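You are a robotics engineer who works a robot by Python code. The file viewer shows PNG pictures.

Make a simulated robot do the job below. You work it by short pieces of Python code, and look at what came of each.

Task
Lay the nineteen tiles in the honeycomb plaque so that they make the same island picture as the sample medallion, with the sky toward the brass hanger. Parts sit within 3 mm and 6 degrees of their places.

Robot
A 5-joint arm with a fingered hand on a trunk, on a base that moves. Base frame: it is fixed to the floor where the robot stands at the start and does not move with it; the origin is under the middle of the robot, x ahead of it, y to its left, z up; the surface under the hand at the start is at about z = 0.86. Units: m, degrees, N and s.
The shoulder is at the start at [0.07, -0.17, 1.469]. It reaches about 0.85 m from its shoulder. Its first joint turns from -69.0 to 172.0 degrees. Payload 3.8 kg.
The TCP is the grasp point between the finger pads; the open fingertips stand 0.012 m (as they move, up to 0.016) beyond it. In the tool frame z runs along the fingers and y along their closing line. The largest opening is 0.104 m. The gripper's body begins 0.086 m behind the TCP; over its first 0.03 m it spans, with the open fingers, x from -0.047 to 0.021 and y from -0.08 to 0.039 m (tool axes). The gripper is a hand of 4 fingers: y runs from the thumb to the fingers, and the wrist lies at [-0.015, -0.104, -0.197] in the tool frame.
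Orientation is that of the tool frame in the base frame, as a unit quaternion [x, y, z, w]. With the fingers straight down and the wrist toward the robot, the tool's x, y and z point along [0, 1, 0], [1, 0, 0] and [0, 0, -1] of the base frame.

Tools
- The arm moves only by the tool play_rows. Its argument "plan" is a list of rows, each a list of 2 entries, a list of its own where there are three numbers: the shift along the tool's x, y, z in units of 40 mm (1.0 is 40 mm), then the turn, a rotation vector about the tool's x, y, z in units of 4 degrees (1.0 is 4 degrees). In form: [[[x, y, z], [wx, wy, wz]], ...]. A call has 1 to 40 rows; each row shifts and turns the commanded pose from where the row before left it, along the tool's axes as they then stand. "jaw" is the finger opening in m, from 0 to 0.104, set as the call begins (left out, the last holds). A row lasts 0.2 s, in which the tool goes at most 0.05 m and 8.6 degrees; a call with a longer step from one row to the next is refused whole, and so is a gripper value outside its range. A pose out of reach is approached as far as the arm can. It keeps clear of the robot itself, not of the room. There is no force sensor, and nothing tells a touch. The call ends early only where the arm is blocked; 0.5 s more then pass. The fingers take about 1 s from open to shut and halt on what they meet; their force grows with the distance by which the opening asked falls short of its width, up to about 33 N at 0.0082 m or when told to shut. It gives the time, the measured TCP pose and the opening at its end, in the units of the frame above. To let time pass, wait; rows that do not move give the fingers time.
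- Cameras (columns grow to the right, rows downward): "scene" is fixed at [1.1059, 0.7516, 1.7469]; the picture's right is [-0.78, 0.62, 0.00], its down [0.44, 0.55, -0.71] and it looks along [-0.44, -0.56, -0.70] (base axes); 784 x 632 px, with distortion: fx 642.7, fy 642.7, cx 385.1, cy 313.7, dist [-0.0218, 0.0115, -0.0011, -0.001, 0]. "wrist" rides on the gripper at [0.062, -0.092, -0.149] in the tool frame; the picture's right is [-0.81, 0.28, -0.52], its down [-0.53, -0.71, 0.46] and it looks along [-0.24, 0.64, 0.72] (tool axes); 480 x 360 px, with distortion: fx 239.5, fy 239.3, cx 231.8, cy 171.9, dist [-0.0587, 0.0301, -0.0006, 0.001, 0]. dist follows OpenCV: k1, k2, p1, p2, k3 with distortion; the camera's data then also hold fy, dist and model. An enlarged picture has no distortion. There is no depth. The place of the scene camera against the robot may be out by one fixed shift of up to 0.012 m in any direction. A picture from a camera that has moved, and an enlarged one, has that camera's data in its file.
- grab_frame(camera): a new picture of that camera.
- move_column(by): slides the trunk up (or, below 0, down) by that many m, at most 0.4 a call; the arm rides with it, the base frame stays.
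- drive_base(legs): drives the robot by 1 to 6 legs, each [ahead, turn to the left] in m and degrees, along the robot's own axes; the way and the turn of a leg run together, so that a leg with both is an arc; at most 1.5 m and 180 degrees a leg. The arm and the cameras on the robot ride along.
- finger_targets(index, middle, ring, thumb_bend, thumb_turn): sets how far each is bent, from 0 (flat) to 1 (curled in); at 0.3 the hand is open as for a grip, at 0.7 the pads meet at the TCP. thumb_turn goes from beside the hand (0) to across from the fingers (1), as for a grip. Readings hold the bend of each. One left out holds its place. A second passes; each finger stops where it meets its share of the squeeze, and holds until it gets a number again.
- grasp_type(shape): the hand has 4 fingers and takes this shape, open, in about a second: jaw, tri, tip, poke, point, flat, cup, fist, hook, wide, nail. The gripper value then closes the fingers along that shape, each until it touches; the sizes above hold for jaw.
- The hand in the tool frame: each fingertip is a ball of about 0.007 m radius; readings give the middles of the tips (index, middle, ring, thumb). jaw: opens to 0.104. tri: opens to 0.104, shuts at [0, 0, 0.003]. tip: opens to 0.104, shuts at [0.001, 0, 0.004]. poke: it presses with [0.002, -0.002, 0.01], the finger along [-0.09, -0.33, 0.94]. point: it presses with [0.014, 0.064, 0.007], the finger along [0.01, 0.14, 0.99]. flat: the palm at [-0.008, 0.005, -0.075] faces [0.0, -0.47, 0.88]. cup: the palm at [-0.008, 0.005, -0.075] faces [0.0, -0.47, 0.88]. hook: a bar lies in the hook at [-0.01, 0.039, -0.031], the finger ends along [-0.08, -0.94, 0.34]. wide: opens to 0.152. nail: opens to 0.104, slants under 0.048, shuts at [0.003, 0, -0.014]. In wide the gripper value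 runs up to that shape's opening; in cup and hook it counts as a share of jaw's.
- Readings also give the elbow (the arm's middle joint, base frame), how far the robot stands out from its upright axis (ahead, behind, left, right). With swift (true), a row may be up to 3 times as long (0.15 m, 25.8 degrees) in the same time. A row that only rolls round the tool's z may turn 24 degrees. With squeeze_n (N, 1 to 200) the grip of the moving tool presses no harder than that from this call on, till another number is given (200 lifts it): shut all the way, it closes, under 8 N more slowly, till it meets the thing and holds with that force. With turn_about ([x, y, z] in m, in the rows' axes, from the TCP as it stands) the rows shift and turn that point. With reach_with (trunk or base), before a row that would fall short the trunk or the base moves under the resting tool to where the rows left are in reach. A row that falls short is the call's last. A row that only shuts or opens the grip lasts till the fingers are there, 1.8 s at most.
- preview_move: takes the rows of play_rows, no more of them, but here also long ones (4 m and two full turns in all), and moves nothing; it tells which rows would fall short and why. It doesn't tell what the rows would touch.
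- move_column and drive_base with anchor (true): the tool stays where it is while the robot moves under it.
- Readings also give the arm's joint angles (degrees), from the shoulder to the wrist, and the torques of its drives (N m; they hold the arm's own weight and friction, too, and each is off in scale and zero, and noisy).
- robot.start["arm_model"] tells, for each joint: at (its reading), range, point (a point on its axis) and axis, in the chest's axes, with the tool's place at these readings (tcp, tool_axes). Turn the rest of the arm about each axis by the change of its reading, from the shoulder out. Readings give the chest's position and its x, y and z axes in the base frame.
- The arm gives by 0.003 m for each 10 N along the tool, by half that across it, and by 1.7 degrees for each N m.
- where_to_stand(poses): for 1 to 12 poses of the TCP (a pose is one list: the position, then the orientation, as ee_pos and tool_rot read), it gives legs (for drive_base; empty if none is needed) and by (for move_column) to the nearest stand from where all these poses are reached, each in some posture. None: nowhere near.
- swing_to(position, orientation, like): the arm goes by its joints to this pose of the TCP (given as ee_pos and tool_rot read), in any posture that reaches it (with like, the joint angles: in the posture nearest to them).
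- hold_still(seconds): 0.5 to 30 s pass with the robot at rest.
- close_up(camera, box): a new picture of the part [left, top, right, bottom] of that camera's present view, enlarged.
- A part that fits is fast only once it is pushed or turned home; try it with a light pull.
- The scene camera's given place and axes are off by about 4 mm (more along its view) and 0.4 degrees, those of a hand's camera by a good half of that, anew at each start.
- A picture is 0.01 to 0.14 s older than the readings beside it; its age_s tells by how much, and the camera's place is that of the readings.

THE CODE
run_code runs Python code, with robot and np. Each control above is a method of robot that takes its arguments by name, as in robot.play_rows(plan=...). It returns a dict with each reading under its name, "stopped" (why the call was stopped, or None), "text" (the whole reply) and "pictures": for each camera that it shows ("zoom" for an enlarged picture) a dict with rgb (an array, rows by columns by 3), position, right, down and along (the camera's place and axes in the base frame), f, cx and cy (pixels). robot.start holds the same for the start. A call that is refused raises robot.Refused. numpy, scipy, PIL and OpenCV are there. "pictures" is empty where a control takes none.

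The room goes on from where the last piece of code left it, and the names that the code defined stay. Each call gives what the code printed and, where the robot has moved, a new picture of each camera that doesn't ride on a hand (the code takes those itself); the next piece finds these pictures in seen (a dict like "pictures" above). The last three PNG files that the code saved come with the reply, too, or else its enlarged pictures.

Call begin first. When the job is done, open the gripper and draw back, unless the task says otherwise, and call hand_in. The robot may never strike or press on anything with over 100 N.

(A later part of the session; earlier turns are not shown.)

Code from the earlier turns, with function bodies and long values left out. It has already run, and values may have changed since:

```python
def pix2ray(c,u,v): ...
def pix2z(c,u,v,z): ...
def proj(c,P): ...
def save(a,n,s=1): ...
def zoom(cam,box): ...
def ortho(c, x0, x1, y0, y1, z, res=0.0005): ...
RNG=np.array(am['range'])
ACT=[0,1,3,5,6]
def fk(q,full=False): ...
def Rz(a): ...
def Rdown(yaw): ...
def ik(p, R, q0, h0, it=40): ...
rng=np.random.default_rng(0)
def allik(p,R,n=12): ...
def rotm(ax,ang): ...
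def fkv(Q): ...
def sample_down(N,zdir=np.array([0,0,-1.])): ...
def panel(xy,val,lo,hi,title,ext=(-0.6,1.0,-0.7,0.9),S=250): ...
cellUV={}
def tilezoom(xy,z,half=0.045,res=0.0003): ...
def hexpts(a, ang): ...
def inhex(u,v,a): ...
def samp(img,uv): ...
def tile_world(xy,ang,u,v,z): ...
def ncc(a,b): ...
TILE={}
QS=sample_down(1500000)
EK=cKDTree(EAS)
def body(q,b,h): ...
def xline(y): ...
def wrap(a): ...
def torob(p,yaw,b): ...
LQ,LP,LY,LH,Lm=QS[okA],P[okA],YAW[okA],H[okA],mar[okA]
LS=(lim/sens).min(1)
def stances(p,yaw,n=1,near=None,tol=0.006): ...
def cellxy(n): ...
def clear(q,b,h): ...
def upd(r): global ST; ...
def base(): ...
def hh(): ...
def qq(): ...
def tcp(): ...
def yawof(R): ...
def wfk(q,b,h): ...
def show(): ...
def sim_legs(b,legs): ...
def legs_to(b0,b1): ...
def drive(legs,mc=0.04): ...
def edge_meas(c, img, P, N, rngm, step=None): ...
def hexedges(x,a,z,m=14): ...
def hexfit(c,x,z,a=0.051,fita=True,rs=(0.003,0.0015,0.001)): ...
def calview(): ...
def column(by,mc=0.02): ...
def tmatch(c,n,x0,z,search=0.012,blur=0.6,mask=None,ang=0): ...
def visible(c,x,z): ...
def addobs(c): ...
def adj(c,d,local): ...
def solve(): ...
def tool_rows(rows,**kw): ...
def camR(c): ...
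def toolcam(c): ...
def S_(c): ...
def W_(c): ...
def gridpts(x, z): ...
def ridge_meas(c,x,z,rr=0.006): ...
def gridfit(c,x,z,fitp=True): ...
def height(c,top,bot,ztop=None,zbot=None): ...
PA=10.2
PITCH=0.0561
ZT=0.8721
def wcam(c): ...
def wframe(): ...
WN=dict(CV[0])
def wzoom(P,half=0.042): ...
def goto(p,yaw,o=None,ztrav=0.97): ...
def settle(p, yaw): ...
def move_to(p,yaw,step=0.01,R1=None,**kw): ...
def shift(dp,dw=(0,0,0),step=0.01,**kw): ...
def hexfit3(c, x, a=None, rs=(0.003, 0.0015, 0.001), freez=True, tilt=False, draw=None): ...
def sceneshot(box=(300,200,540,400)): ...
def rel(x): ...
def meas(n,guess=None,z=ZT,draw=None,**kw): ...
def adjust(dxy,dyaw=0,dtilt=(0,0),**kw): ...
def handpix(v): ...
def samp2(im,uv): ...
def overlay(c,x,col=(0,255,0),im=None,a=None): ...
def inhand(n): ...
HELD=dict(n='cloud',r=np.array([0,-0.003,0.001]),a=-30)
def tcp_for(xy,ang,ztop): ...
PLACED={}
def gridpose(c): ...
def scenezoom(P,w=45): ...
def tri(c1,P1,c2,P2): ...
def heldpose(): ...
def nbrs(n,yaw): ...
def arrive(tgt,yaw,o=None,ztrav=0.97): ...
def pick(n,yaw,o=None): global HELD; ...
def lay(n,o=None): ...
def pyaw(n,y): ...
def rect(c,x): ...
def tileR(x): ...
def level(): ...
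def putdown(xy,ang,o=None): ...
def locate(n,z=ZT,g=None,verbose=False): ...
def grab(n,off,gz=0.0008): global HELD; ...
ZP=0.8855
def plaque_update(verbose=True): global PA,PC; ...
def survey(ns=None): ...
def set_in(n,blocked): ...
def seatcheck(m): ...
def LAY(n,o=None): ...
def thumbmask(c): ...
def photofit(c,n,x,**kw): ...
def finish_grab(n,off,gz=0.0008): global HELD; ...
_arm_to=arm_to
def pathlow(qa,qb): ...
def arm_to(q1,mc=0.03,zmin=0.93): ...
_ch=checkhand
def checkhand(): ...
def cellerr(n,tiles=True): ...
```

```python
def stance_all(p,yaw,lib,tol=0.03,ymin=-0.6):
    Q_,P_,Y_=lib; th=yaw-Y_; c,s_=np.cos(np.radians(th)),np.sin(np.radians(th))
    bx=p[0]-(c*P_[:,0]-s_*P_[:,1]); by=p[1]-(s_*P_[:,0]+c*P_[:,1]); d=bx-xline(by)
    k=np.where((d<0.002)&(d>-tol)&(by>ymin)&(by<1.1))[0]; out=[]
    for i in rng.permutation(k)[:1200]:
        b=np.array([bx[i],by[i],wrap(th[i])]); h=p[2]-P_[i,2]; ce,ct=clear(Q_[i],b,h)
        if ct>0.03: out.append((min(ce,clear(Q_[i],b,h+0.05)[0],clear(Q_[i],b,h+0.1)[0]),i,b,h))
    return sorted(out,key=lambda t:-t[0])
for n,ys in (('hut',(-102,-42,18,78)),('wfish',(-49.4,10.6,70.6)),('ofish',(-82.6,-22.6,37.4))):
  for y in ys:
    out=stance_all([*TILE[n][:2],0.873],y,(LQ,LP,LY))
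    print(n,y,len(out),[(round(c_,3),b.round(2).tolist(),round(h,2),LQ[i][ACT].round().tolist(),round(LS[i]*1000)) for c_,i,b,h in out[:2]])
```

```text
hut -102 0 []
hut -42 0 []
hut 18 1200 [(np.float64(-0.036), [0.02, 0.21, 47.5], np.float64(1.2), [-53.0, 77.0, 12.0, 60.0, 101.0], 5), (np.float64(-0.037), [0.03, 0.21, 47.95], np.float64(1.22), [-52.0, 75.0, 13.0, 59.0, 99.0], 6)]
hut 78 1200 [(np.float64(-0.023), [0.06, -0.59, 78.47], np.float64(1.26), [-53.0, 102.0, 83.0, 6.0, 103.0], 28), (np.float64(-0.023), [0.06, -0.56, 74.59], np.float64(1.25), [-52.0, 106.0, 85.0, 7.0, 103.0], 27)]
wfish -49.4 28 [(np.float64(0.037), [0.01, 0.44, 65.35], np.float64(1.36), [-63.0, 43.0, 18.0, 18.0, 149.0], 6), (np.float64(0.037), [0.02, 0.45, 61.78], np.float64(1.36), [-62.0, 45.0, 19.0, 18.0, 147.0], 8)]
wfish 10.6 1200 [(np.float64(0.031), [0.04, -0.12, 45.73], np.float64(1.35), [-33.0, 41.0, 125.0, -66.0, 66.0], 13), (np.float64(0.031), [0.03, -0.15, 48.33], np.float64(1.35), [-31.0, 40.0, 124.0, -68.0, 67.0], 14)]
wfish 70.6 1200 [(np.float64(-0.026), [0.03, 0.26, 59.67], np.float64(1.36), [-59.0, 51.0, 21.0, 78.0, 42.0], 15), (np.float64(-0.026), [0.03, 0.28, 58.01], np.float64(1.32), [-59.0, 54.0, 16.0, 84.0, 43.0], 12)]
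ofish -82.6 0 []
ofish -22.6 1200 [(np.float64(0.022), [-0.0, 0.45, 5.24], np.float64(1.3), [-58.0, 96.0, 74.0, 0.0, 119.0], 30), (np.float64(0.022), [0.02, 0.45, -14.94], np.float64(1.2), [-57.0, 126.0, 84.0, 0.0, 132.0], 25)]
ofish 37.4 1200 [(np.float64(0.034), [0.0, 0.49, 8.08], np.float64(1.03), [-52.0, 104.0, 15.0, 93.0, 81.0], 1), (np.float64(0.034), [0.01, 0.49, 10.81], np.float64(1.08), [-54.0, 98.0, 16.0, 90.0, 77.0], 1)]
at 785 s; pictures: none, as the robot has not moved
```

```python
P_,R_,pts_,axs_=fkv(QS); YAW_=np.degrees(np.arctan2(R_[:,1,1],R_[:,0,1])); H_=0.875-P_[:,2]
mar_=np.minimum(QS[:,ACT]-RNG[ACT,0],RNG[ACT,1]-QS[:,ACT])
okB=(QS[:,0]>=15)&(H_<1.42)&(H_>1.02)&(pts_[:,2,2]+H_>0.99)&(mar_.min(1)>3)&(QS[:,3]>10)
LB=(QS[okB],P_[okB],YAW_[okB]); print(okB.sum())
for y in (-35,-28,-20,-10,0):
    out=stance_all([*TILE['hut'][:2],0.873],y,(LQ,LP,LY))
    print('A',y,len(out),[(round(c_,3),b.round(2).tolist(),round(h,2),LQ[i][ACT].round().tolist(),round(LS[i]*1000)) for c_,i,b,h in out[:2]])
for y in (-102,-42,18):
    out=stance_all([*TILE['hut'][:2],0.873],y,LB)
    print('B',y,len(out)); [print('   ',round(c_,3),b.round(2).tolist(),round(h,2),LB[0][i][ACT].round().tolist()) for c_,i,b,h in out[:60:10]]
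```

```text
81288
A -35 0 []
A -28 70 [(np.float64(0.012), [0.04, 0.16, 74.28], np.float64(1.34), [-61.0, 50.0, 18.0, 21.0, 142.0], 13), (np.float64(0.012), [0.04, 0.15, 76.2], np.float64(1.36), [-60.0, 48.0, 19.0, 20.0, 142.0], 13)]
A -20 274 [(np.float64(-0.0), [0.03, 0.17, 68.73], np.float64(1.34), [-54.0, 53.0, 13.0, 28.0, 129.0], 12), (np.float64(-0.0), [0.03, 0.15, 71.28], np.float64(1.35), [-53.0, 51.0, 12.0, 27.0, 129.0], 11)]
A -10 801 [(np.float64(-0.016), [0.03, 0.18, 59.13], np.float64(1.34), [-52.0, 60.0, 21.0, 29.0, 117.0], 13), (np.float64(-0.016), [0.03, 0.18, 58.85], np.float64(1.34), [-52.0, 60.0, 23.0, 27.0, 118.0], 14)]
A 0 1200 [(np.float64(-0.028), [0.03, 0.16, 59.58], np.float64(1.34), [-48.0, 60.0, 16.0, 37.0, 107.0], 12), (np.float64(-0.028), [0.03, 0.17, 59.07], np.float64(1.32), [-49.0, 61.0, 15.0, 39.0, 108.0], 11)]
B -102 1181
    0.02 [0.03, 0.09, 37.99] 1.4 [35.0, 45.0, 10.0, -67.0, 106.0]
    0.02 [0.01, 0.05, 40.12] 1.39 [36.0, 45.0, 12.0, -71.0, 108.0]
    0.02 [0.01, 0.01, 42.46] 1.41 [35.0, 43.0, 14.0, -73.0, 112.0]
    0.02 [0.05, -0.42, 67.48] 1.41 [44.0, 33.0, 13.0, -91.0, 140.0]
    0.02 [0.04, -0.4, 66.07] 1.41 [42.0, 33.0, 14.0, -91.0, 138.0]
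    0.02 [0.02, -0.36, 64.55] 1.41 [42.0, 34.0, 14.0, -89.0, 136.0]
B -42 1200
    0.031 [0.02, 0.16, 8.52] 1.39 [39.0, 28.0, 29.0, -41.0, 38.0]
    0.031 [0.01, 0.24, -1.33] 1.24 [60.0, 26.0, 25.0, -52.0, 22.0]
    0.031 [0.01, 0.21, 2.06] 1.3 [54.0, 27.0, 24.0, -47.0, 26.0]
    0.031 [0.01, 0.26, -3.45] 1.2 [64.0, 26.0, 25.0, -56.0, 18.0]
    0.031 [0.01, 0.12, 16.19] 1.42 [37.0, 32.0, 23.0, -36.0, 44.0]
    0.031 [0.01, 0.2, 2.61] 1.32 [51.0, 27.0, 24.0, -44.0, 28.0]
B 18 1200
    -0.033 [0.03, -0.04, 92.59] 1.34 [153.0, 138.0, 46.0, -77.0, -84.0]
    -0.033 [0.03, 0.14, 70.38] 1.19 [134.0, 121.0, 27.0, -83.0, -80.0]
    -0.033 [0.03, -0.03, 94.65] 1.27 [148.0, 136.0, 55.0, -87.0, -79.0]
    -0.033 [0.03, -0.0, 92.12] 1.24 [145.0, 134.0, 53.0, -89.0, -78.0]
    -0.033 [0.03, -0.05, 97.98] 1.24 [148.0, 137.0, 61.0, -91.0, -77.0]
    -0.033 [0.02, -0.03, 95.44] 1.22 [145.0, 135.0, 57.0, -92.0, -76.0]
at 785 s; pictures: none, as the robot has not moved
```

```python
def mklib(ok):
    J=np.zeros((ok.sum(),6,6)); J[:,:3,:5]=np.cross(axs_[ok],P_[ok][:,None]-pts_[ok]).transpose(0,2,1); J[:,3:,:5]=axs_[ok].transpose(0,2,1); J[:,2,5]=1
    Ji=np.linalg.inv(J); sens=np.sqrt(Ji[:,:,0]**2+Ji[:,:,1]**2+(Ji[:,:,5]*3.5)**2); m=mar_[ok]
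    lim=np.c_[np.radians(np.minimum(m,25)),np.full(ok.sum(),0.025)]; lim[:,2]=np.radians(np.minimum(m[:,2]/2,25))
    return QS[ok],P_[ok],YAW_[ok],(lim/sens).min(1)
LIBA=(LQ,LP,LY,LS)
okB2=okB&(QS[:,0]<100)&(QS[:,1]<90)&(QS[:,1]>5)&(H_<1.37)&(H_>1.1)&(P_[:,1]<-0.28)&(P_[:,0]>0.2)
LIBB=mklib(okB2); print(len(LIBB[0]))
def uselib(l):
    global LQ,LP,LY,LS; LQ,LP,LY,LS=l
uselib(LIBB)
def rep(p,y):
    oo=stances(p,y,near=base(),tol=0.012)
    if not oo: print(p,y,'none'); return
    o=oo[0]; S,Rr=body(o['q'],o['b'],o['h']); print(np.round(p,2),y,o['b'].round(2),o['q'][ACT].round(),'h %.2f S %.0f'%(o['h'],o['S']*1000),((EK.query(S)[0]-Rr)*100).round().astype(int)); return o
oh=rep([*TILE['hut'][:2],0.873],-42)
for y in (-49.4,10.6,-109.4): rep([*TILE['wfish'][:2],0.873],y)
for y in (-22.6,-82.6): rep([*TILE['ofish'][:2],0.873],y)
for y in (0,20,40,60): rep([0.5,0.3,0.873],y)
rep([*cellxy('wfish'),0.89],-19.8)
```

```text
27816
[ 0.69 -0.27  0.87] -42 [0.02 0.19 3.01] [ 47.  26.  26. -43.  30.] h 1.35 S 9 [50 44 37 30 24 17 18 13  9  5  3  4  4  6  5  5 14  6  6  4  3]
[ 0.51 -0.15  0.87] -49.4 [ 0.02  0.33 -8.37] [ 15.  24.  79. -66.  40.] h 1.36 S 7 [60 54 49 43 38 34 35 30 25 20 16 13 14 10  7  5 18  7  8 13 16]
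[np.float64(0.5059051114700086), np.float64(-0.14507730333764354), 0.873] 10.6 none
[ 0.51 -0.15  0.87] -109.4 [0.02 0.33 9.42] [ 15.  37.  69. -98. 104.] h 1.36 S 12 [58 52 45 39 33 27 28 24 20 18 16 16 17 13  9  7 17  6  9 14 17]
[np.float64(0.41548130574270836), np.float64(-0.16658994691886578), 0.873] -22.6 none
[ 0.42 -0.17  0.87] -82.6 [ 0.02  0.55 -9.44] [ 39.  38.  25. -46.  53.] h 1.37 S 13 [76 69 62 55 49 42 43 37 32 26 21 15 16 12  9  7 15  5  7 14 16]
[0.5  0.3  0.87] 0 [  0.05  -0.36 116.39] [ 33.  46.  31. -73.  87.] h 1.33 S 10 [37 33 30 28 27 27 28 31 35 39 44 48 49 48 48 48 58 50 52 52 54]
[0.5  0.3  0.87] 20 [  0.05  -0.29 102.88] [ 18.  37.  62. -73.  73.] h 1.36 S 13 [37 32 28 24 21 19 20 25 29 34 39 45 45 46 47 48 55 52 54 51 53]
[0.5  0.3  0.87] 40 [  0.06  -0.4  106.73] [ 43.  37.  22. -44.  46.] h 1.36 S 12 [35 32 28 26 25 24 25 27 30 33 37 42 42 44 46 48 51 53 55 50 51]
[0.5  0.3  0.87] 60 [ 0.05 -0.39 82.44] [ 61.  15.  23. -49.  12.] h 1.26 S 4 [27 23 20 18 17 18 19 22 26 30 35 40 40 43 45 49 47 54 56 48 50]
[0.68 0.1  0.89] -19.8 [ 0.04 -0.31 87.26] [ 23.  41.  55. -83.  89.] h 1.36 S 11 [34 28 23 18 13 10 11 14 18 23 27 32 33 32 32 33 42 33 34 36 37]
at 785 s; pictures: none, as the robot has not moved
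```

```python
show(); column(min(1.485-hh(),0.3)); drive([[0,float(wrap(180-base()[2]))]]); show()
q0=qq(); q1=oh['q']
for t in np.linspace(0,1,9): 
    S,Rr=body(q0+(q1-q0)*t,base(),hh()); print(round(t,2),wfk(q0+(q1-q0)*t,base(),hh())[0],'max x',(S[:,0]+Rr).max().round(2))
```

```text
t 784.7 tcp [0.521  0.153  0.9062] yaw 90.0 tilt [-0.2  0. ] open 0.0667 base [ 0.0194  0.4234 25.1761] h 1.3247 q [-62.2 105.2  82.7  41.7  48.7] tq [ 6.94  7.   -1.76  0.45 -0.03]
t 793.7 tcp [-0.306   0.8916  1.0661] yaw -116.2 tilt [ 0. -0.] open 0.0667 base [  0.0206   0.4253 178.619 ] h 1.4846 q [-62.2 105.4  82.7  41.8  48.6] tq [ 7.71  6.93 -2.18  0.4  -0.01]
0.0 [-0.3065  0.8919  1.066 ] max x 0.02
0.12 [-0.3755  0.9939  1.1022] max x 0.02
0.25 [-0.4039  1.0902  1.1375] max x 0.02
0.38 [-0.4028  1.1653  1.1488] max x 0.03
0.5 [-0.3956  1.2058  1.1264] max x 0.02
0.62 [-0.4063  1.2029  1.0782] max x 0.02
0.75 [-0.4487  1.1541  1.0261] max x 0.02
0.88 [-0.5205  1.064   0.9959] max x 0.02
1.0 [-0.6043  0.9432  1.0064] max x 0.02
at 794 s; pictures: scene
```

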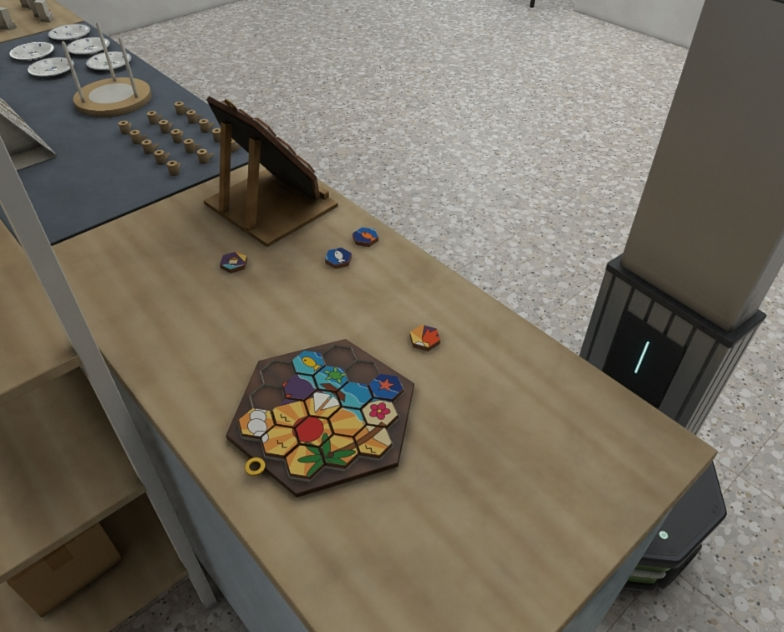

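```python
for t in (0.33,0.66,1.0): _arm_to(q0+(q1-q0)*t)
show()
tgt=np.r_[TILE['hut'][:2],0.905]; yaw=TILE['hut'][2]+90
oh=stances(tgt-[0,0,0.032],yaw,near=base(),tol=0.012)[0]; print(oh)
goto(tgt,yaw,oh); show(); print(clear(qq(),base(),hh()))
save(wframe()['rgb'],'w.png',2); save(zoom('scene',[150,60,420,300])['rgb'],'a.png')
```

```text
t 800.2 tcp [-0.6034  0.9443  1.0046] yaw 133.4 tilt [-0.  -0.3] open 0.0667 base [  0.0202   0.4253 178.5732] h 1.4855 q [ 47.4  26.3  24.  -41.6  30.3] tq [16.91  6.15  4.12  0.67 -0.03]
{'b': array([0.0239, 0.1934, 3.0423]), 'q': array([ 46.7255,  26.3917,   0.    ,  25.81  ,   0.    , -42.6648,  30.4535]), 'h': np.float64(1.3511619201014127), 'S': np.float64(0.008851575745044209), 'ce': np.float64(0.03121120100263023)}
t 810.1 tcp [ 0.6684 -0.297   1.0079] yaw -44.1 tilt [0.  0.3] open 0.0667 base [0.0207 0.1966 0.9568] h 1.4867 q [ 47.3  26.3  24.7 -42.1  30.4] tq [15.81  7.22  4.99  0.46  0.06]
(np.float64(0.01823086185205977), np.float64(0.2804739589802391))
at 810 s; pictures: scene, w.png, a.png
```

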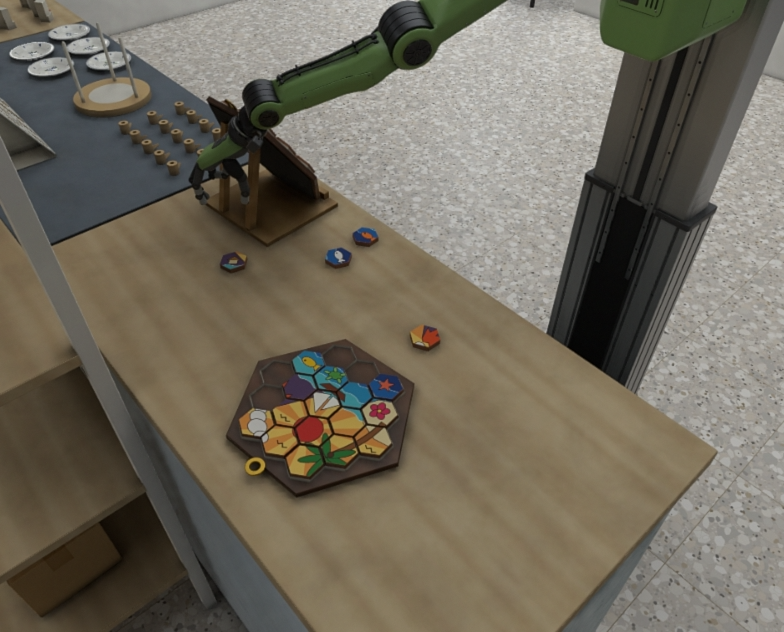

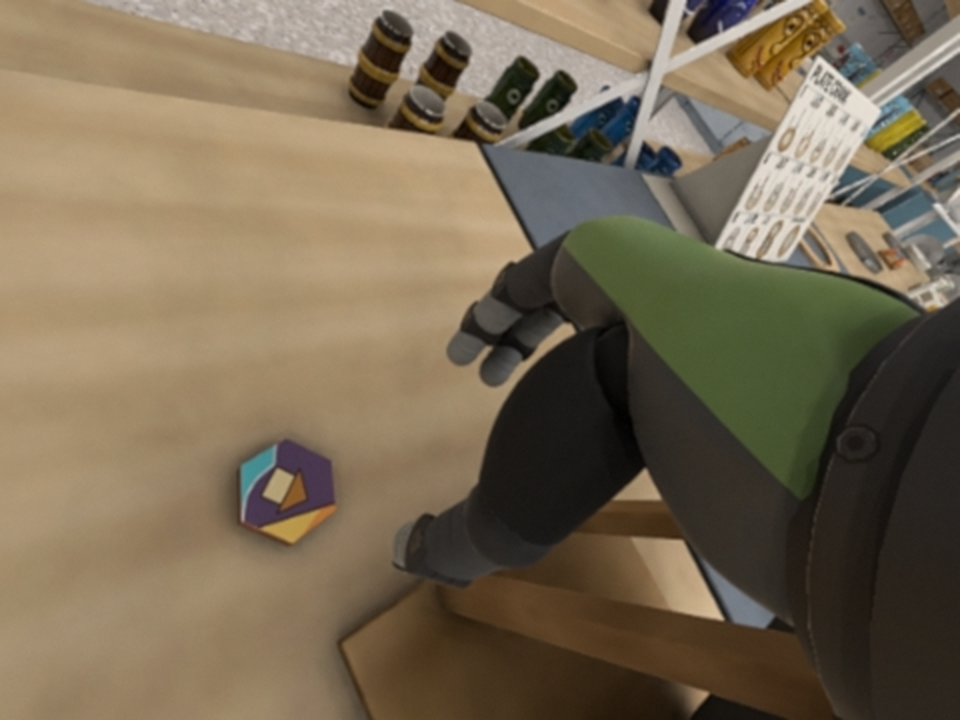

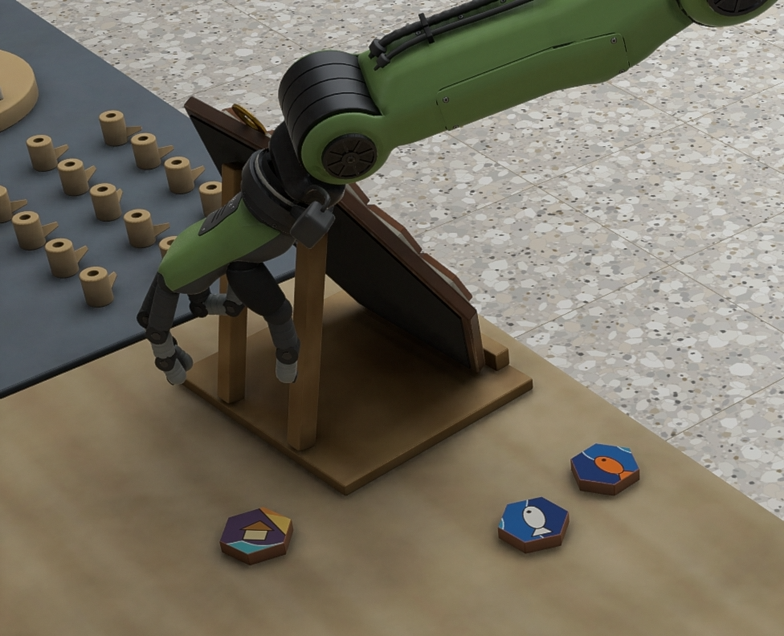

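```python
_drive=drive
def drive(legs,mc=0.04):
    if not legs: return
    if abs(legs[-1][1])>25 and legs[-1][0]==0:
        goal=sim_legs(base(),legs)[-1][2]; l2=[list(l) for l in legs]; l2[-1][1]-=float(np.sign(l2[-1][1])*8)
        _drive(l2,mc); _drive([[0,float(wrap(goal-base()[2]))]],min(mc,0.02))
    else: _drive(legs,mc)
drive([[0,2.1]],mc=0.012); show(); print(clear(qq(),base(),hh()))
q,h=settle(tgt,yaw); print(q,h,[round(clear(q,base(),h+d)[0],3) for d in (-0.035,0,0.05,0.1)])
arm_to(q,mc=0.015); column(h-hh(),mc=0.015); show()
grab('hut',90); save(HELD['im'],'a.png'); save(zoom('scene',[150,60,420,300])['rgb'],'b.png')
```

```text
t 811.2 tcp [ 0.6845 -0.2728  1.0069] yaw -41.9 tilt [-0.1  0.2] open 0.0667 base [0.0204 0.1936 3.1643] h 1.487 q [ 47.4  26.4  24.4 -41.9  30.3] tq [17.17  6.39  3.98  0.69 -0.08]
(np.float64(0.04531354032011632), np.float64(0.2806090568286025))
[ 47.41    26.5523   0.      25.7127   0.     -43.2173  30.212 ] 1.3772926015488236 [np.float64(0.031), np.float64(0.038), np.float64(0.043), np.float64(0.046)]
t 813.7 tcp [ 0.6872 -0.2734  0.9074] yaw -42.2 tilt [-0.1 -0. ] open 0.0667 base [0.0204 0.1953 3.1357] h 1.3787 q [ 47.2  26.7  26.5 -44.   30.3] tq [16.53  6.56  4.23  0.68  0.02]
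  z-ZT photo -0.2 edge -1.0 [17 18 16 16 12  4] tcp z 0.9074
  z-ZT photo 0.0 edge -0.6 [ 1  5 15 16 14  0] tcp z 0.8775
  z-ZT photo 0.1 edge -0.2 [ 0  3 15 14 14  0] tcp z 0.8719
  z-ZT photo -0.4 edge -0.6 [ 0  3 16 14 14  0] tcp z 0.8724
hut before grip [ 0.  -1.7  0.6] z 0.8724
 in hand [ 0.1 -2.8  0.6] ang -89.9 tilt(tool) [-0.2 -0.4] vis 0.71 e 5.3 open 0.0463
at 820 s; pictures: scene, a.png, b.png
```

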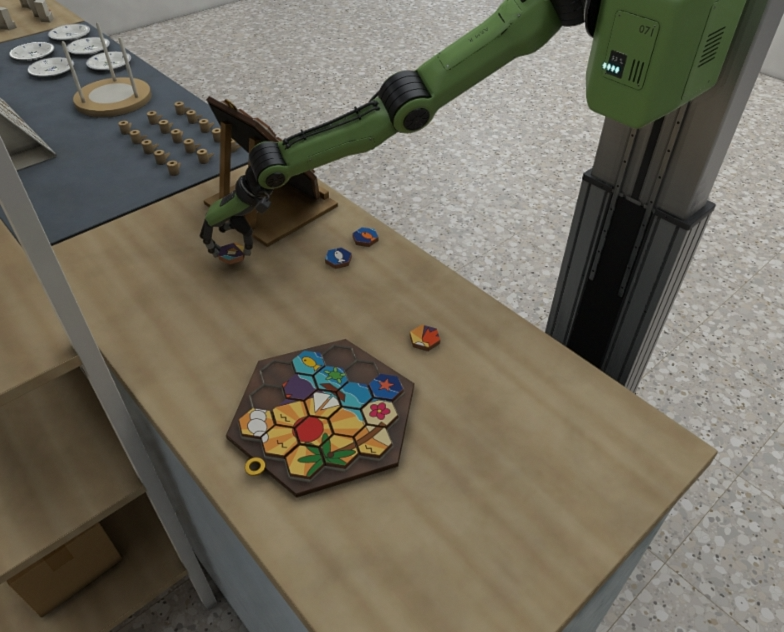

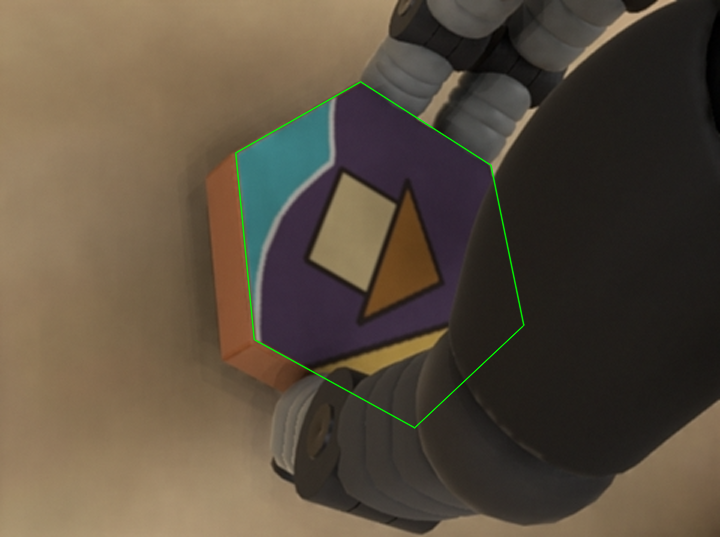

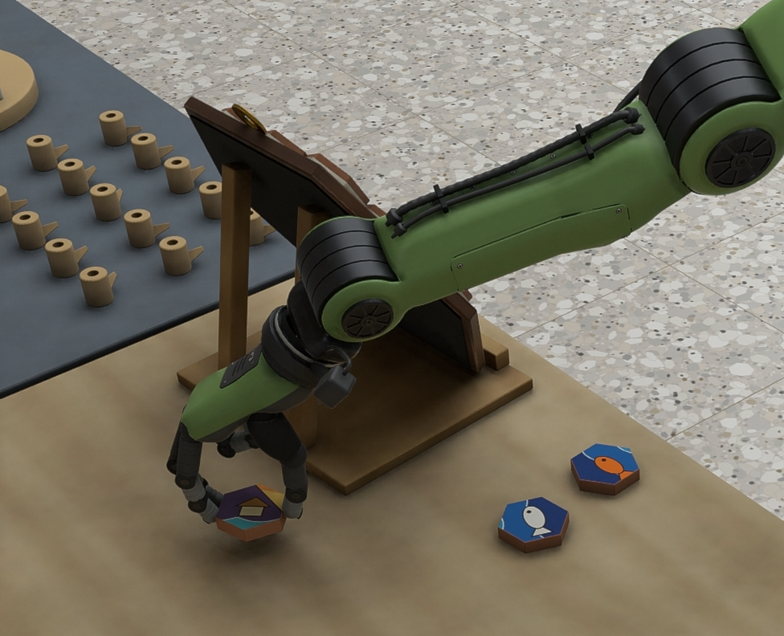

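```python
column(0.08,mc=0.015); drive([[0,20]],mc=0.02)
tgt,yaw=tcp_for([0.50,0.45],-45,ZT+0.025); o=stances(tgt,yaw,near=base(),tol=0.015)[0]; print(o)
putdown([0.50,0.45],-45,o); show()
```

```text
{'b': array([ 0.0479, -0.2205, 99.017 ]), 'q': array([ 42.8833,  30.5779,   0.    ,  26.3158,   0.    , -42.8941,  38.3068]), 'h': np.float64(1.3898983168684067), 'S': np.float64(0.010879143616654903), 'ce': np.float64(0.3514583159645399)}
hut put down [  0.5006   0.4521 -44.8351   0.8729]
t 838.7 tcp [0.5017 0.4534 0.9051] yaw 44.5 tilt [-0.1  0.2] open 0.0664 base [ 0.048  -0.2284 98.9518] h 1.3823 q [ 44.1  30.8  27.6 -45.2  37.8] tq [16.21  7.62  4.52  0.42 -0.09]
at 839 s; pictures: scene, 1070_zoom.png
```

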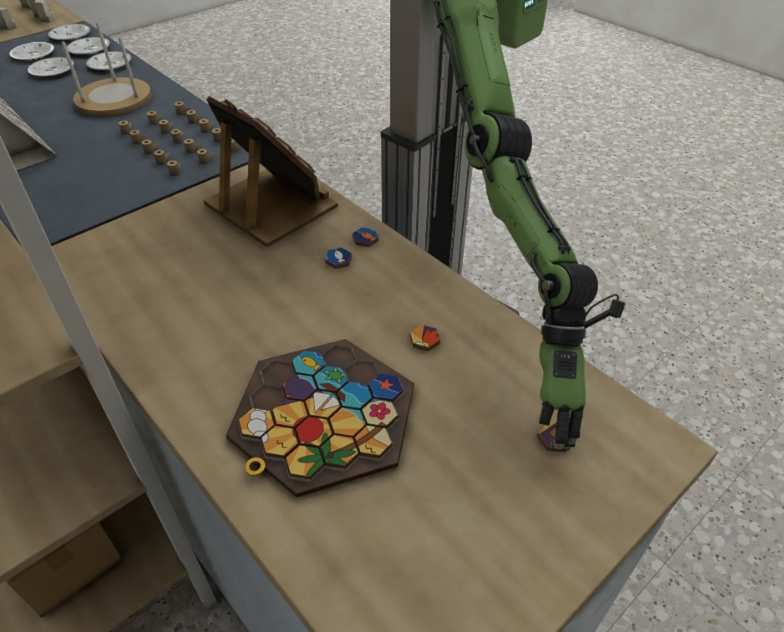

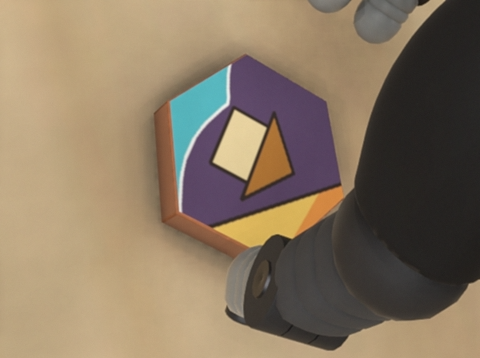

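```python
o=stances([*TILE['ofish'][:2],0.873],TILE['ofish'][2]+90,near=base(),tol=0.015)[0]; print(o)
pick('ofish',TILE['ofish'][2]+90,o)
column(0.07); drive([[0,20]],mc=0.02)
tgt,yaw=tcp_for([0.49,0.565],-45,ZT+0.025); o=stances(tgt,yaw,near=base(),tol=0.015)[0]; print(o)
putdown([0.49,0.565],-45,o); show()
```

```text
{'b': array([ 0.0188,  0.5498, -9.4505]), 'q': array([ 38.7366,  38.1813,   0.    ,  24.7852,   0.    , -46.1227,  53.2862]), 'h': np.float64(1.3675605492012821), 'S': np.float64(0.012771484218569098), 'ce': np.float64(0.05094700631630629)}
Traceback (most recent call last):
  File "code38", line 4, in arrive
    o=goto(tgt,yaw,o,ztrav); q,h=settle(tgt,yaw); arm_to(q,mc=0.015); column(h-hh(),mc=0.012); return o
  File "code26", line 27, in goto
    if min(c0,ca(b1))>=min(c1,ca(b0)): drive(legs,mc=0.025); arm_to(q1,mc=0.02)
                                                             ~~~~~~^^^^^^^^^^^^
  File "code61", line 6, in arm_to
    if pathlow(q0,q1)>ends-0.035: return _arm_to(q1,mc,zmin)
                                         ~~~~~~~^^^^^^^^^^^^
  File "code20", line 8, in arm_to
    q=q0+(q1-q0)*t; ce,ct=clear(q,b,h); assert ce>mc and ct>0.03 and wfk(q,b,h)[0][2]>zmin,('arm path',t,ce,ct,wfk(q,b,h)[0])
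                                               ^^^^^^^^^^^^^^^^^^^^^^^^^^^^^^^^^^^^^^^^^^^
AssertionError: ('arm path', np.float64(0.5714285714285714), np.float64(0.018765781178070012), np.float64(0.2466679358370848), array([ 0.4636, -0.1497,  0.9735]))
at 851 s; pictures: scene
```

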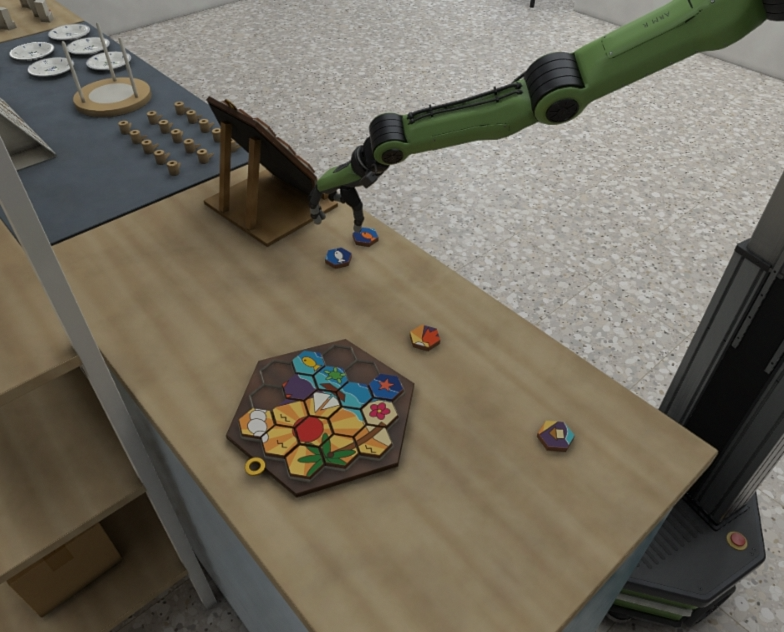

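```python
show(); yaw=TILE['ofish'][2]+90; tgt=np.r_[TILE['ofish'][:2],0.905]; q,h=settle(tgt,yaw)
for dz in (0,-0.03,-0.05): print(dz,[round(clear(qq()+(q-qq())*t,base(),hh()+dz)[0],3) for t in np.linspace(0,1,6)],pathlow(qq(),q)+hh()+dz)
dz=0.925-(pathlow(qq(),q)+hh()); column(dz); arm_to(q,mc=0.025,zmin=0.915); column(h-hh()); show()
grab('ofish',90)
drive_ok=None; save(zoom('scene',[150,60,420,300])['rgb'],'b.png')
```

```text
t 850.7 tcp [ 0.5218 -0.1084  0.9875] yaw -63.8 tilt [-0.   0.1] open 0.0664 base [ 0.0203  0.5362 -9.3465] h 1.4635 q [ 43.9  30.8  27.7 -45.3  37.9] tq [15.82  7.66  4.42  0.53 -0.03]
0 [np.float64(0.072), np.float64(0.051), np.float64(0.035), np.float64(0.025), np.float64(0.023), np.float64(0.033)] 0.9551493998449527
-0.03 [np.float64(0.067), np.float64(0.047), np.float64(0.034), np.float64(0.031), np.float64(0.031), np.float64(0.036)] 0.9251493998449527
-0.05 [np.float64(0.068), np.float64(0.051), np.float64(0.041), np.float64(0.039), np.float64(0.039), np.float64(0.04)] 0.9051493998449527
t 853.8 tcp [ 0.4144 -0.1662  0.9077] yaw -82.4 tilt [-0.2 -0.2] open 0.0664 base [ 0.0189  0.5357 -9.3578] h 1.4137 q [ 33.8  37.4  31.4 -48.9  56.2] tq [12.38 10.74  3.51  0.51  0.  ]
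  z-ZT photo 0.4 edge -0.3 [16 17 18 18 13  0] tcp z 0.9077
  z-ZT photo 1.5 edge 1.0 [ 2 17 18 18 12  0] tcp z 0.8787
  z-ZT photo 0.8 edge 1.1 [ 1 12 18 18 12  0] tcp z 0.873
  z-ZT photo 0.8 edge 1.2 [ 0 12 18 18 12  0] tcp z 0.8731
  z-ZT photo 0.7 edge 1.4 [ 0 12 18 18 13  0] tcp z 0.8731
ofish before grip [ 0.3 -2.2  0.1] z 0.8731
 in hand [ 0.6 -2.5  0.1] ang -89.8 tilt(tool) [-0.3  0. ] vis 0.74 e 4.6 open 0.0465
at 860 s; pictures: scene, b.png
```

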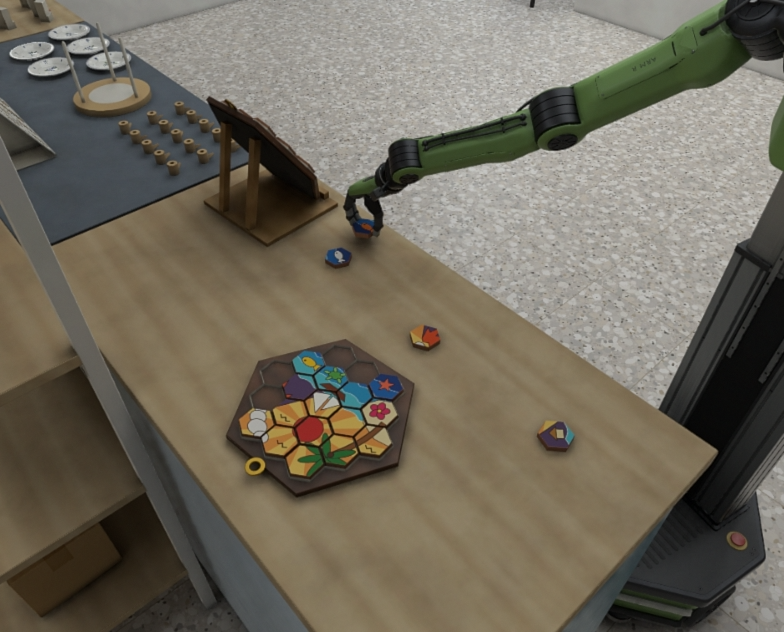

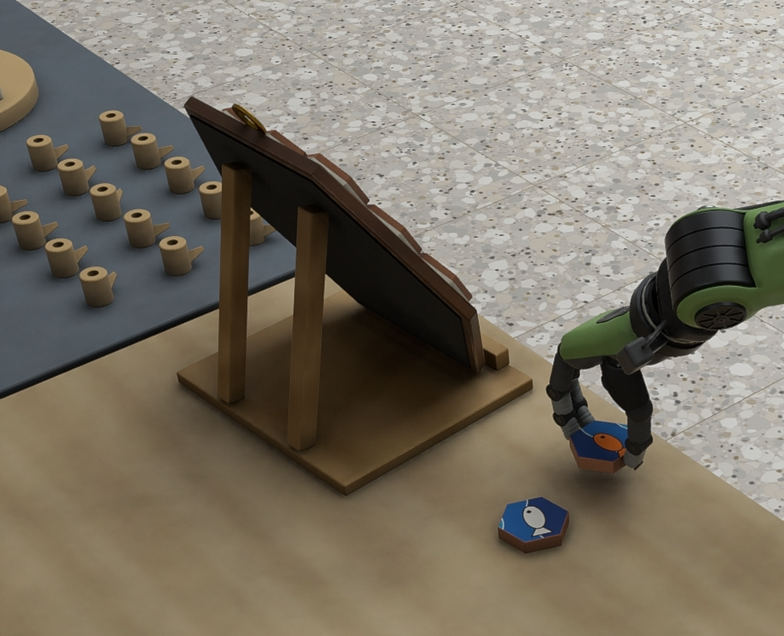

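```python
column(0.938-tcp()[0][2]); print([round(clear(qq(),b,hh())[0],3) for b in sim_legs(base(),[[0,20]])])
drive([[0,22]],mc=0.018)
tgt,yaw=tcp_for([0.49,0.565],-45,ZT+0.025); o=stances(tgt,yaw,near=base(),tol=0.015)[0]; print(o)
putdown([0.49,0.565],-45,o); show()
for y in (-49.4,-109.4):
    o=rep([*TILE['wfish'][:2],0.873],y); print([round(clear(o['q'],o['b'],o['h']+d)[0],3) for d in (0,0.03,0.06,0.1,0.13)])
```

```text
[np.float64(0.036), np.float64(0.033), np.float64(0.037), np.float64(0.044), np.float64(0.058), np.float64(0.077), np.float64(0.1), np.float64(0.124), np.float64(0.149), np.float64(0.174), np.float64(0.2), np.float64(0.226)]
{'b': array([ 0.0371, -0.1054, 98.9244]), 'q': array([ 42.8833,  30.5779,   0.    ,  26.3158,   0.    , -42.8941,  38.3068]), 'h': np.float64(1.3894191267067315), 'S': np.float64(0.010879143616654903), 'ce': np.float64(0.4346689938252024)}
ofish put down [  0.49     0.5672 -44.6245   0.8713]
t 879.3 tcp [0.4922 0.5684 0.903 ] yaw 44.7 tilt [ 0.3 -0.1] open 0.0665 base [ 0.0158 -0.1063 96.8514] h 1.3701 q [ 47.7  30.6  23.6 -43.8  34.2] tq [16.07  7.57  4.09  0.68 -0.04]
[ 0.51 -0.15  0.87] -49.4 [ 0.02  0.33 -8.37] [ 15.  24.  79. -66.  40.] h 1.36 S 7 [60 54 49 43 38 34 35 30 25 20 16 13 14 10  7  5 18  7  8 13 16]
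[np.float64(0.055), np.float64(0.046), np.float64(0.037), np.float64(0.037), np.float64(0.045)]
[ 0.51 -0.15  0.87] -109.4 [0.02 0.33 9.42] [ 15.  37.  69. -98. 104.] h 1.36 S 12 [58 52 45 39 33 27 28 24 20 18 16 16 17 13  9  7 17  6  9 14 17]
[np.float64(0.061), np.float64(0.045), np.float64(0.03), np.float64(0.031), np.float64(0.035)]
at 879 s; pictures: scene, 1107_zoom.png
```

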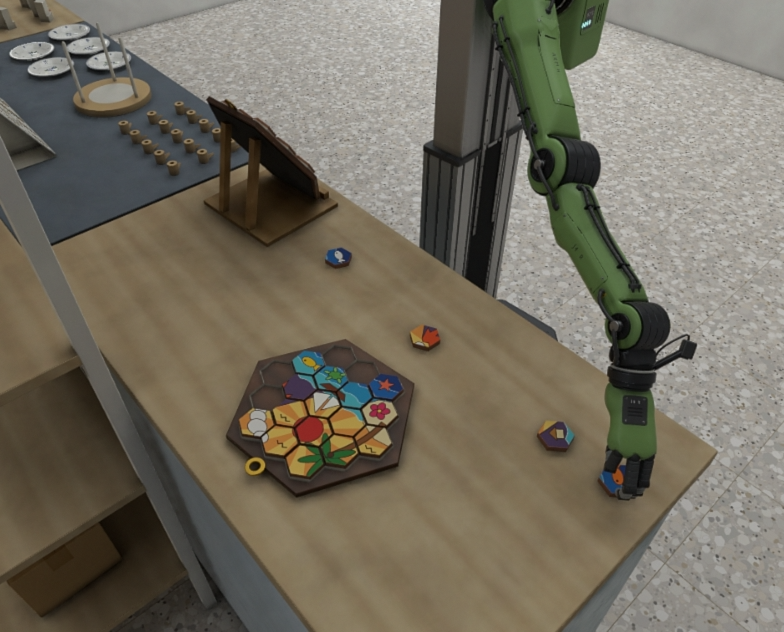

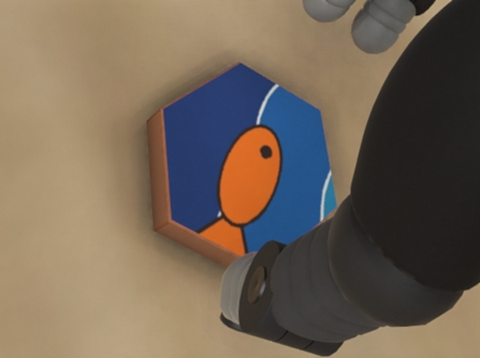

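```python
yaw=TILE['wfish'][2]-30; tgt=np.r_[TILE['wfish'][:2],0.905]
k=(LIBB[0][:,0]>32)&(LIBB[0][:,3]>25); uselib(tuple(a[k] for a in LIBB))
o=stances(tgt-[0,0,0.032],yaw,tol=0.15)[0]; print(o)
column(min(1.485-hh(),0.11)); arm_to(o['q']); 
column(0.945-tcp()[0][2])
drive(legs_to(base(),o['b']),mc=0.025); show()
q,h=settle(tgt,yaw); print(q,h); arm_to(q,mc=0.02,zmin=0.91); column(h-hh()); grab('wfish',-30)
column(0.938-tcp()[0][2]); drive([[0,22]],mc=0.018)
tgt,yaw=tcp_for([0.51,0.30],20,ZT+0.025); o=stances(tgt,yaw,near=base(),tol=0.15)[0]; print(o)
```

```text
{'b': array([-0.1183,  0.3759,  1.6025]), 'q': array([ 44.679 ,  29.2629,   0.    ,  25.6099,   0.    , -42.6095,  35.3137]), 'h': np.float64(1.3589799488637173), 'S': np.float64(0.010231744005089503), 'ce': np.float64(0.054726679382238685)}
t 892.0 tcp [ 0.5048 -0.1426  0.9452] yaw -49.4 tilt [-0.1  0.1] open 0.0666 base [-0.1192  0.3783  1.6446] h 1.4314 q [ 44.7  29.3  25.3 -42.4  35.2] tq [16.58  7.66  4.01  0.71 -0.01]
[ 45.6392  29.4323   0.      24.0315   0.     -41.8826  34.8477] 1.3894352451170304
  z-ZT photo 1.4 edge -0.0 [17 18 13  1 18 16] tcp z 0.9044
  z-ZT photo -0.3 edge -1.6 [18 18 14  0  0 17] tcp z 0.8769
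  z-ZT photo 2.2 edge 0.6 [18 18 15  0  0  8] tcp z 0.8735
wfish before grip [-1.  -0.5  0.7] z 0.8735
 in hand [-0.6 -2.4  0.7] ang 30.3 tilt(tool) [ 0.4 -0.8] vis 0.70 e 4.5 open 0.0459 
{'b': array([ -0.0517,  -0.2687, 106.0436]), 'q': array([ 33.3494,  46.0104,   0.    ,  31.0762,   0.    , -72.5729,  87.3883]), 'h': np.float64(1.3587499015156457), 'S': np.float64(0.009840879925686092), 'ce': np.float64(0.32920141420704496)}
at 902 s; pictures: scene, 1121_zoom.png, 1123_zoom.png, 1127_zoom.png
```

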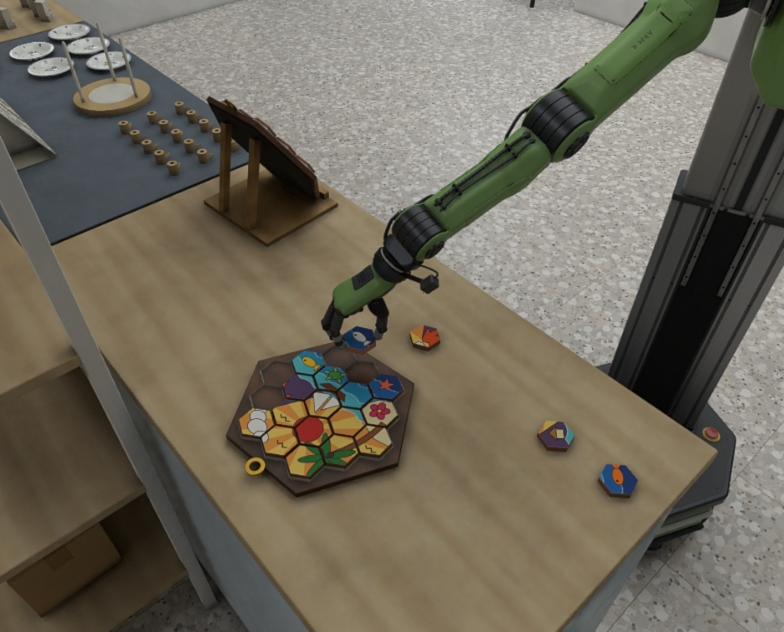

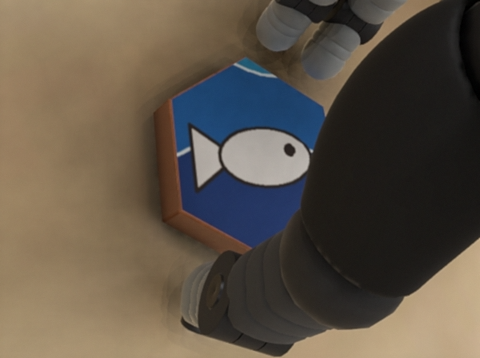

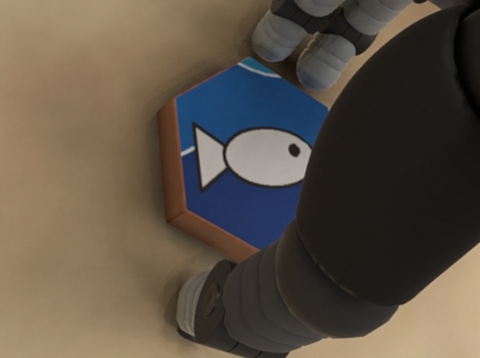

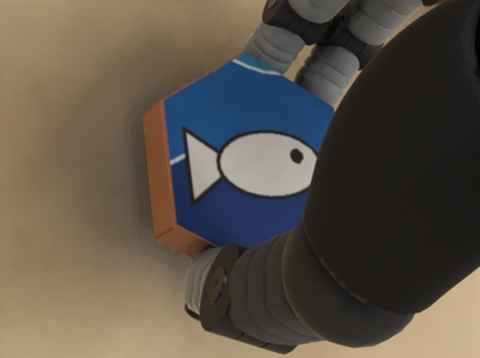

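```python
tgt,yaw=tcp_for(cellxy('wfish'),PA,ZP+0.03); p,R=fk(qq()); th=yaw-yawof(R); b=np.r_[tgt[:2]-(Rz(th)@p)[:2],th]
o=dict(q=qq(),b=b); print(b,legs_to(base(),b))
LAY('wfish',o)
```

```text
[-0.1164  0.2463 30.9741] [[0.0, 67.08731341585775], [-0.1328867394870539, 0.0], [0.0, -59.76091695363745]]
 in hand [-0.4 -1.6  0.7] ang 30.1 tilt(tool) [ 0.  -0.8] vis 0.69 e 5.3 open 0.0456 
 cell-tile mm [ -2.7   1.4 -30. ] deg 0.3 | e [-1.5  1.3  0.3] ridges 14 [-1.7  1.5 -0. ] turtle [-1.3  1.2] hull [-1.3  1.5] sail [-1.2  1.4] purple [-1.2  1.1] 
 cell-tile mm [ -0.4   0.6 -28.4] deg 0.3 | e [-1.5  1.7 -0.1] ridges 14 [-1.6  2.  -0.2] turtle [-1.5  1.7] hull [-1.6  1.9] sail [-1.6  1.8] purple [-1.5  1.6] 
 cell-tile mm [ -0.3   0.5 -15.9] deg 0.1 | e [-3.2  2.3 -0.5] ridges 14 [-3.5  2.7  0. ] turtle [-3.5  2.5] hull [-3.5  2.4] sail [-3.6  2.4] purple [-3.6  2.5] 
 cell-tile mm [ -0.4   1.  -11.7] deg 0.1 | e [-1.3  1.6 -0.2] ridges 14 [-1.6  1.7 -0.4] turtle [-1.5  1.6] hull [-1.5  1.8] sail [-1.6  1.7] purple [-1.6  1.7] 
wfish LAID blocked ['yfish'] off [-2.4  3.3] 0.6 tilt [ 1.5 -0.9] e 4.1
at 920 s; pictures: scene, lay_wfish.png
```

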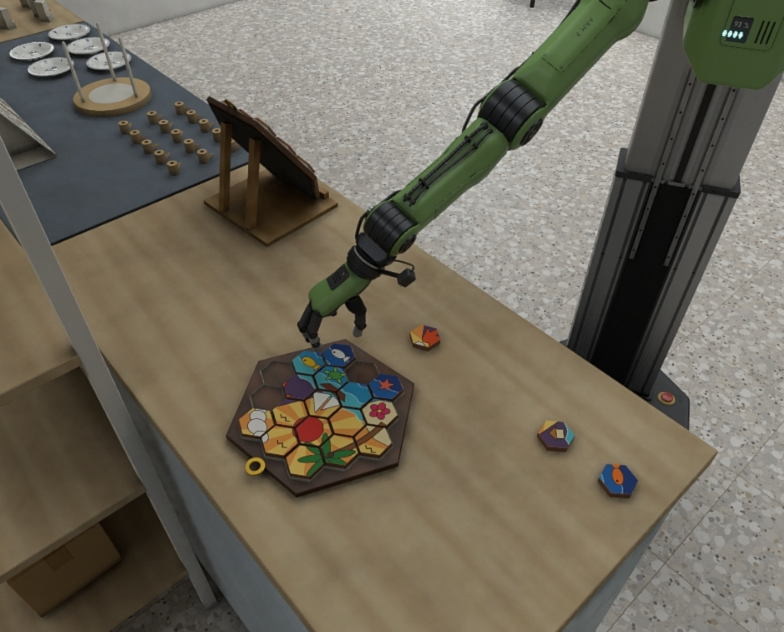

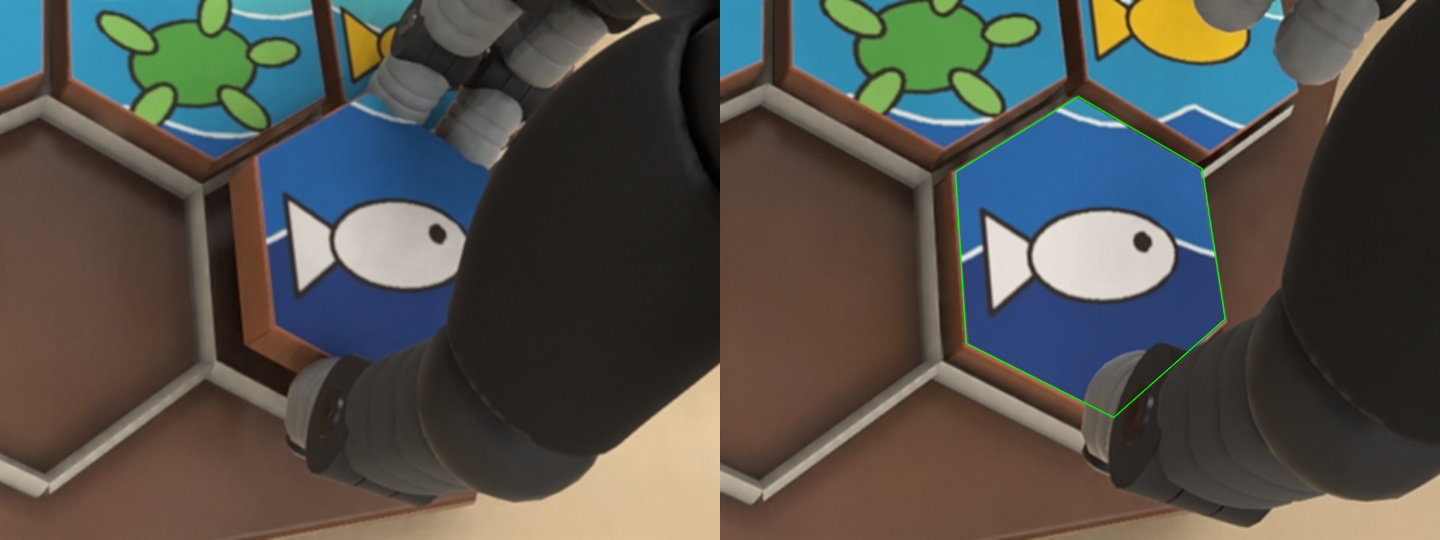

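```python
column(1.485-hh()); drive([[0,float(wrap(150-base()[2]))]]); survey()
uselib(LIBA); y=pyaw('hut',40.2); o=stances([*TILE['hut'][:2],0.905],y)[0]; print(y,o)
q0=qq(); q1=o['q']; print(pathlow(q0,q1)+hh())
for t in (0.25,0.5,0.75,1.0): _arm_to(q0+(q1-q0)*t)
show(); pick('hut',y,o); save(HELD['im'],'a.png')
```

```text
plaque shift [-0. -0.] -0.03 n 30 total [1.2 1.2]
 scene: cloud [0.4 0.3] 0.5; leaf [0.4 0.4] 0.6; palm [-0.5 -0.3] -0.1; sun [ 0.4 -0.1] 0.3; hull [ 0.5 -0.5] -0.2; star [ 0.1 -0.3] -0.1; turtle [-0.3 -0.1] 0.8; sail [ 0.3 -0.1] 0.1; birdcloud [-0.1 -0.6] -0.1; purple [-0.1  0.1] 0.3; bird2 [-0.3 -0.1] -0.3; yfish [-0.1  0.2] -0.1; trunk [-0.2 -0.2] 0.5; flower [ 0.1 -0.3] 0.3; rays [0.1 0.3] 0.2; wfish [0.3 0.3] 0.7
-14.889904813879014 {'b': array([0.0015, 0.9623, 5.947 ]), 'q': array([-59.3135, 109.5994,   0.    ,  85.9136,   0.    ,  -9.029 , 126.9966]), 'h': np.float64(1.3022753800265048), 'S': np.float64(0.03801672578657556), 'ce': np.float64(0.63538051867541)}
0.9868887100714986
t 934.1 tcp [-0.2195  0.9528  1.0886] yaw 128.9 tilt [-0.1 -0.1] open 0.0563 base [ -0.1159   0.2472 149.9325] h 1.4852 q [-59.6 109.9  85.7  -8.9 127.7] tq [ 8.94  8.37 -2.96 -0.37 -0.04]
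  z-ZT photo 0.4 edge 0.4 [17  3 17 12  3  3] tcp z 0.9052
  z-ZT photo 0.9 edge -0.1 [ 6  3 17 14  0  0] tcp z 0.8775
  z-ZT photo 1.8 edge 0.5 [ 2  4 15 14  0  0] tcp z 0.8727
  z-ZT photo 1.3 edge -0.0 [ 1  4 17 14  0  0] tcp z 0.8733
hut before grip [ 0.1 -2.2  0.7] z 0.8733
 in hand [ 0.1 -2.7  0.7] ang -30.6 tilt(tool) [1.4 0.6] vis 0.70 e 5.4 open 0.0466
at 956 s; pictures: scene, a.png
```

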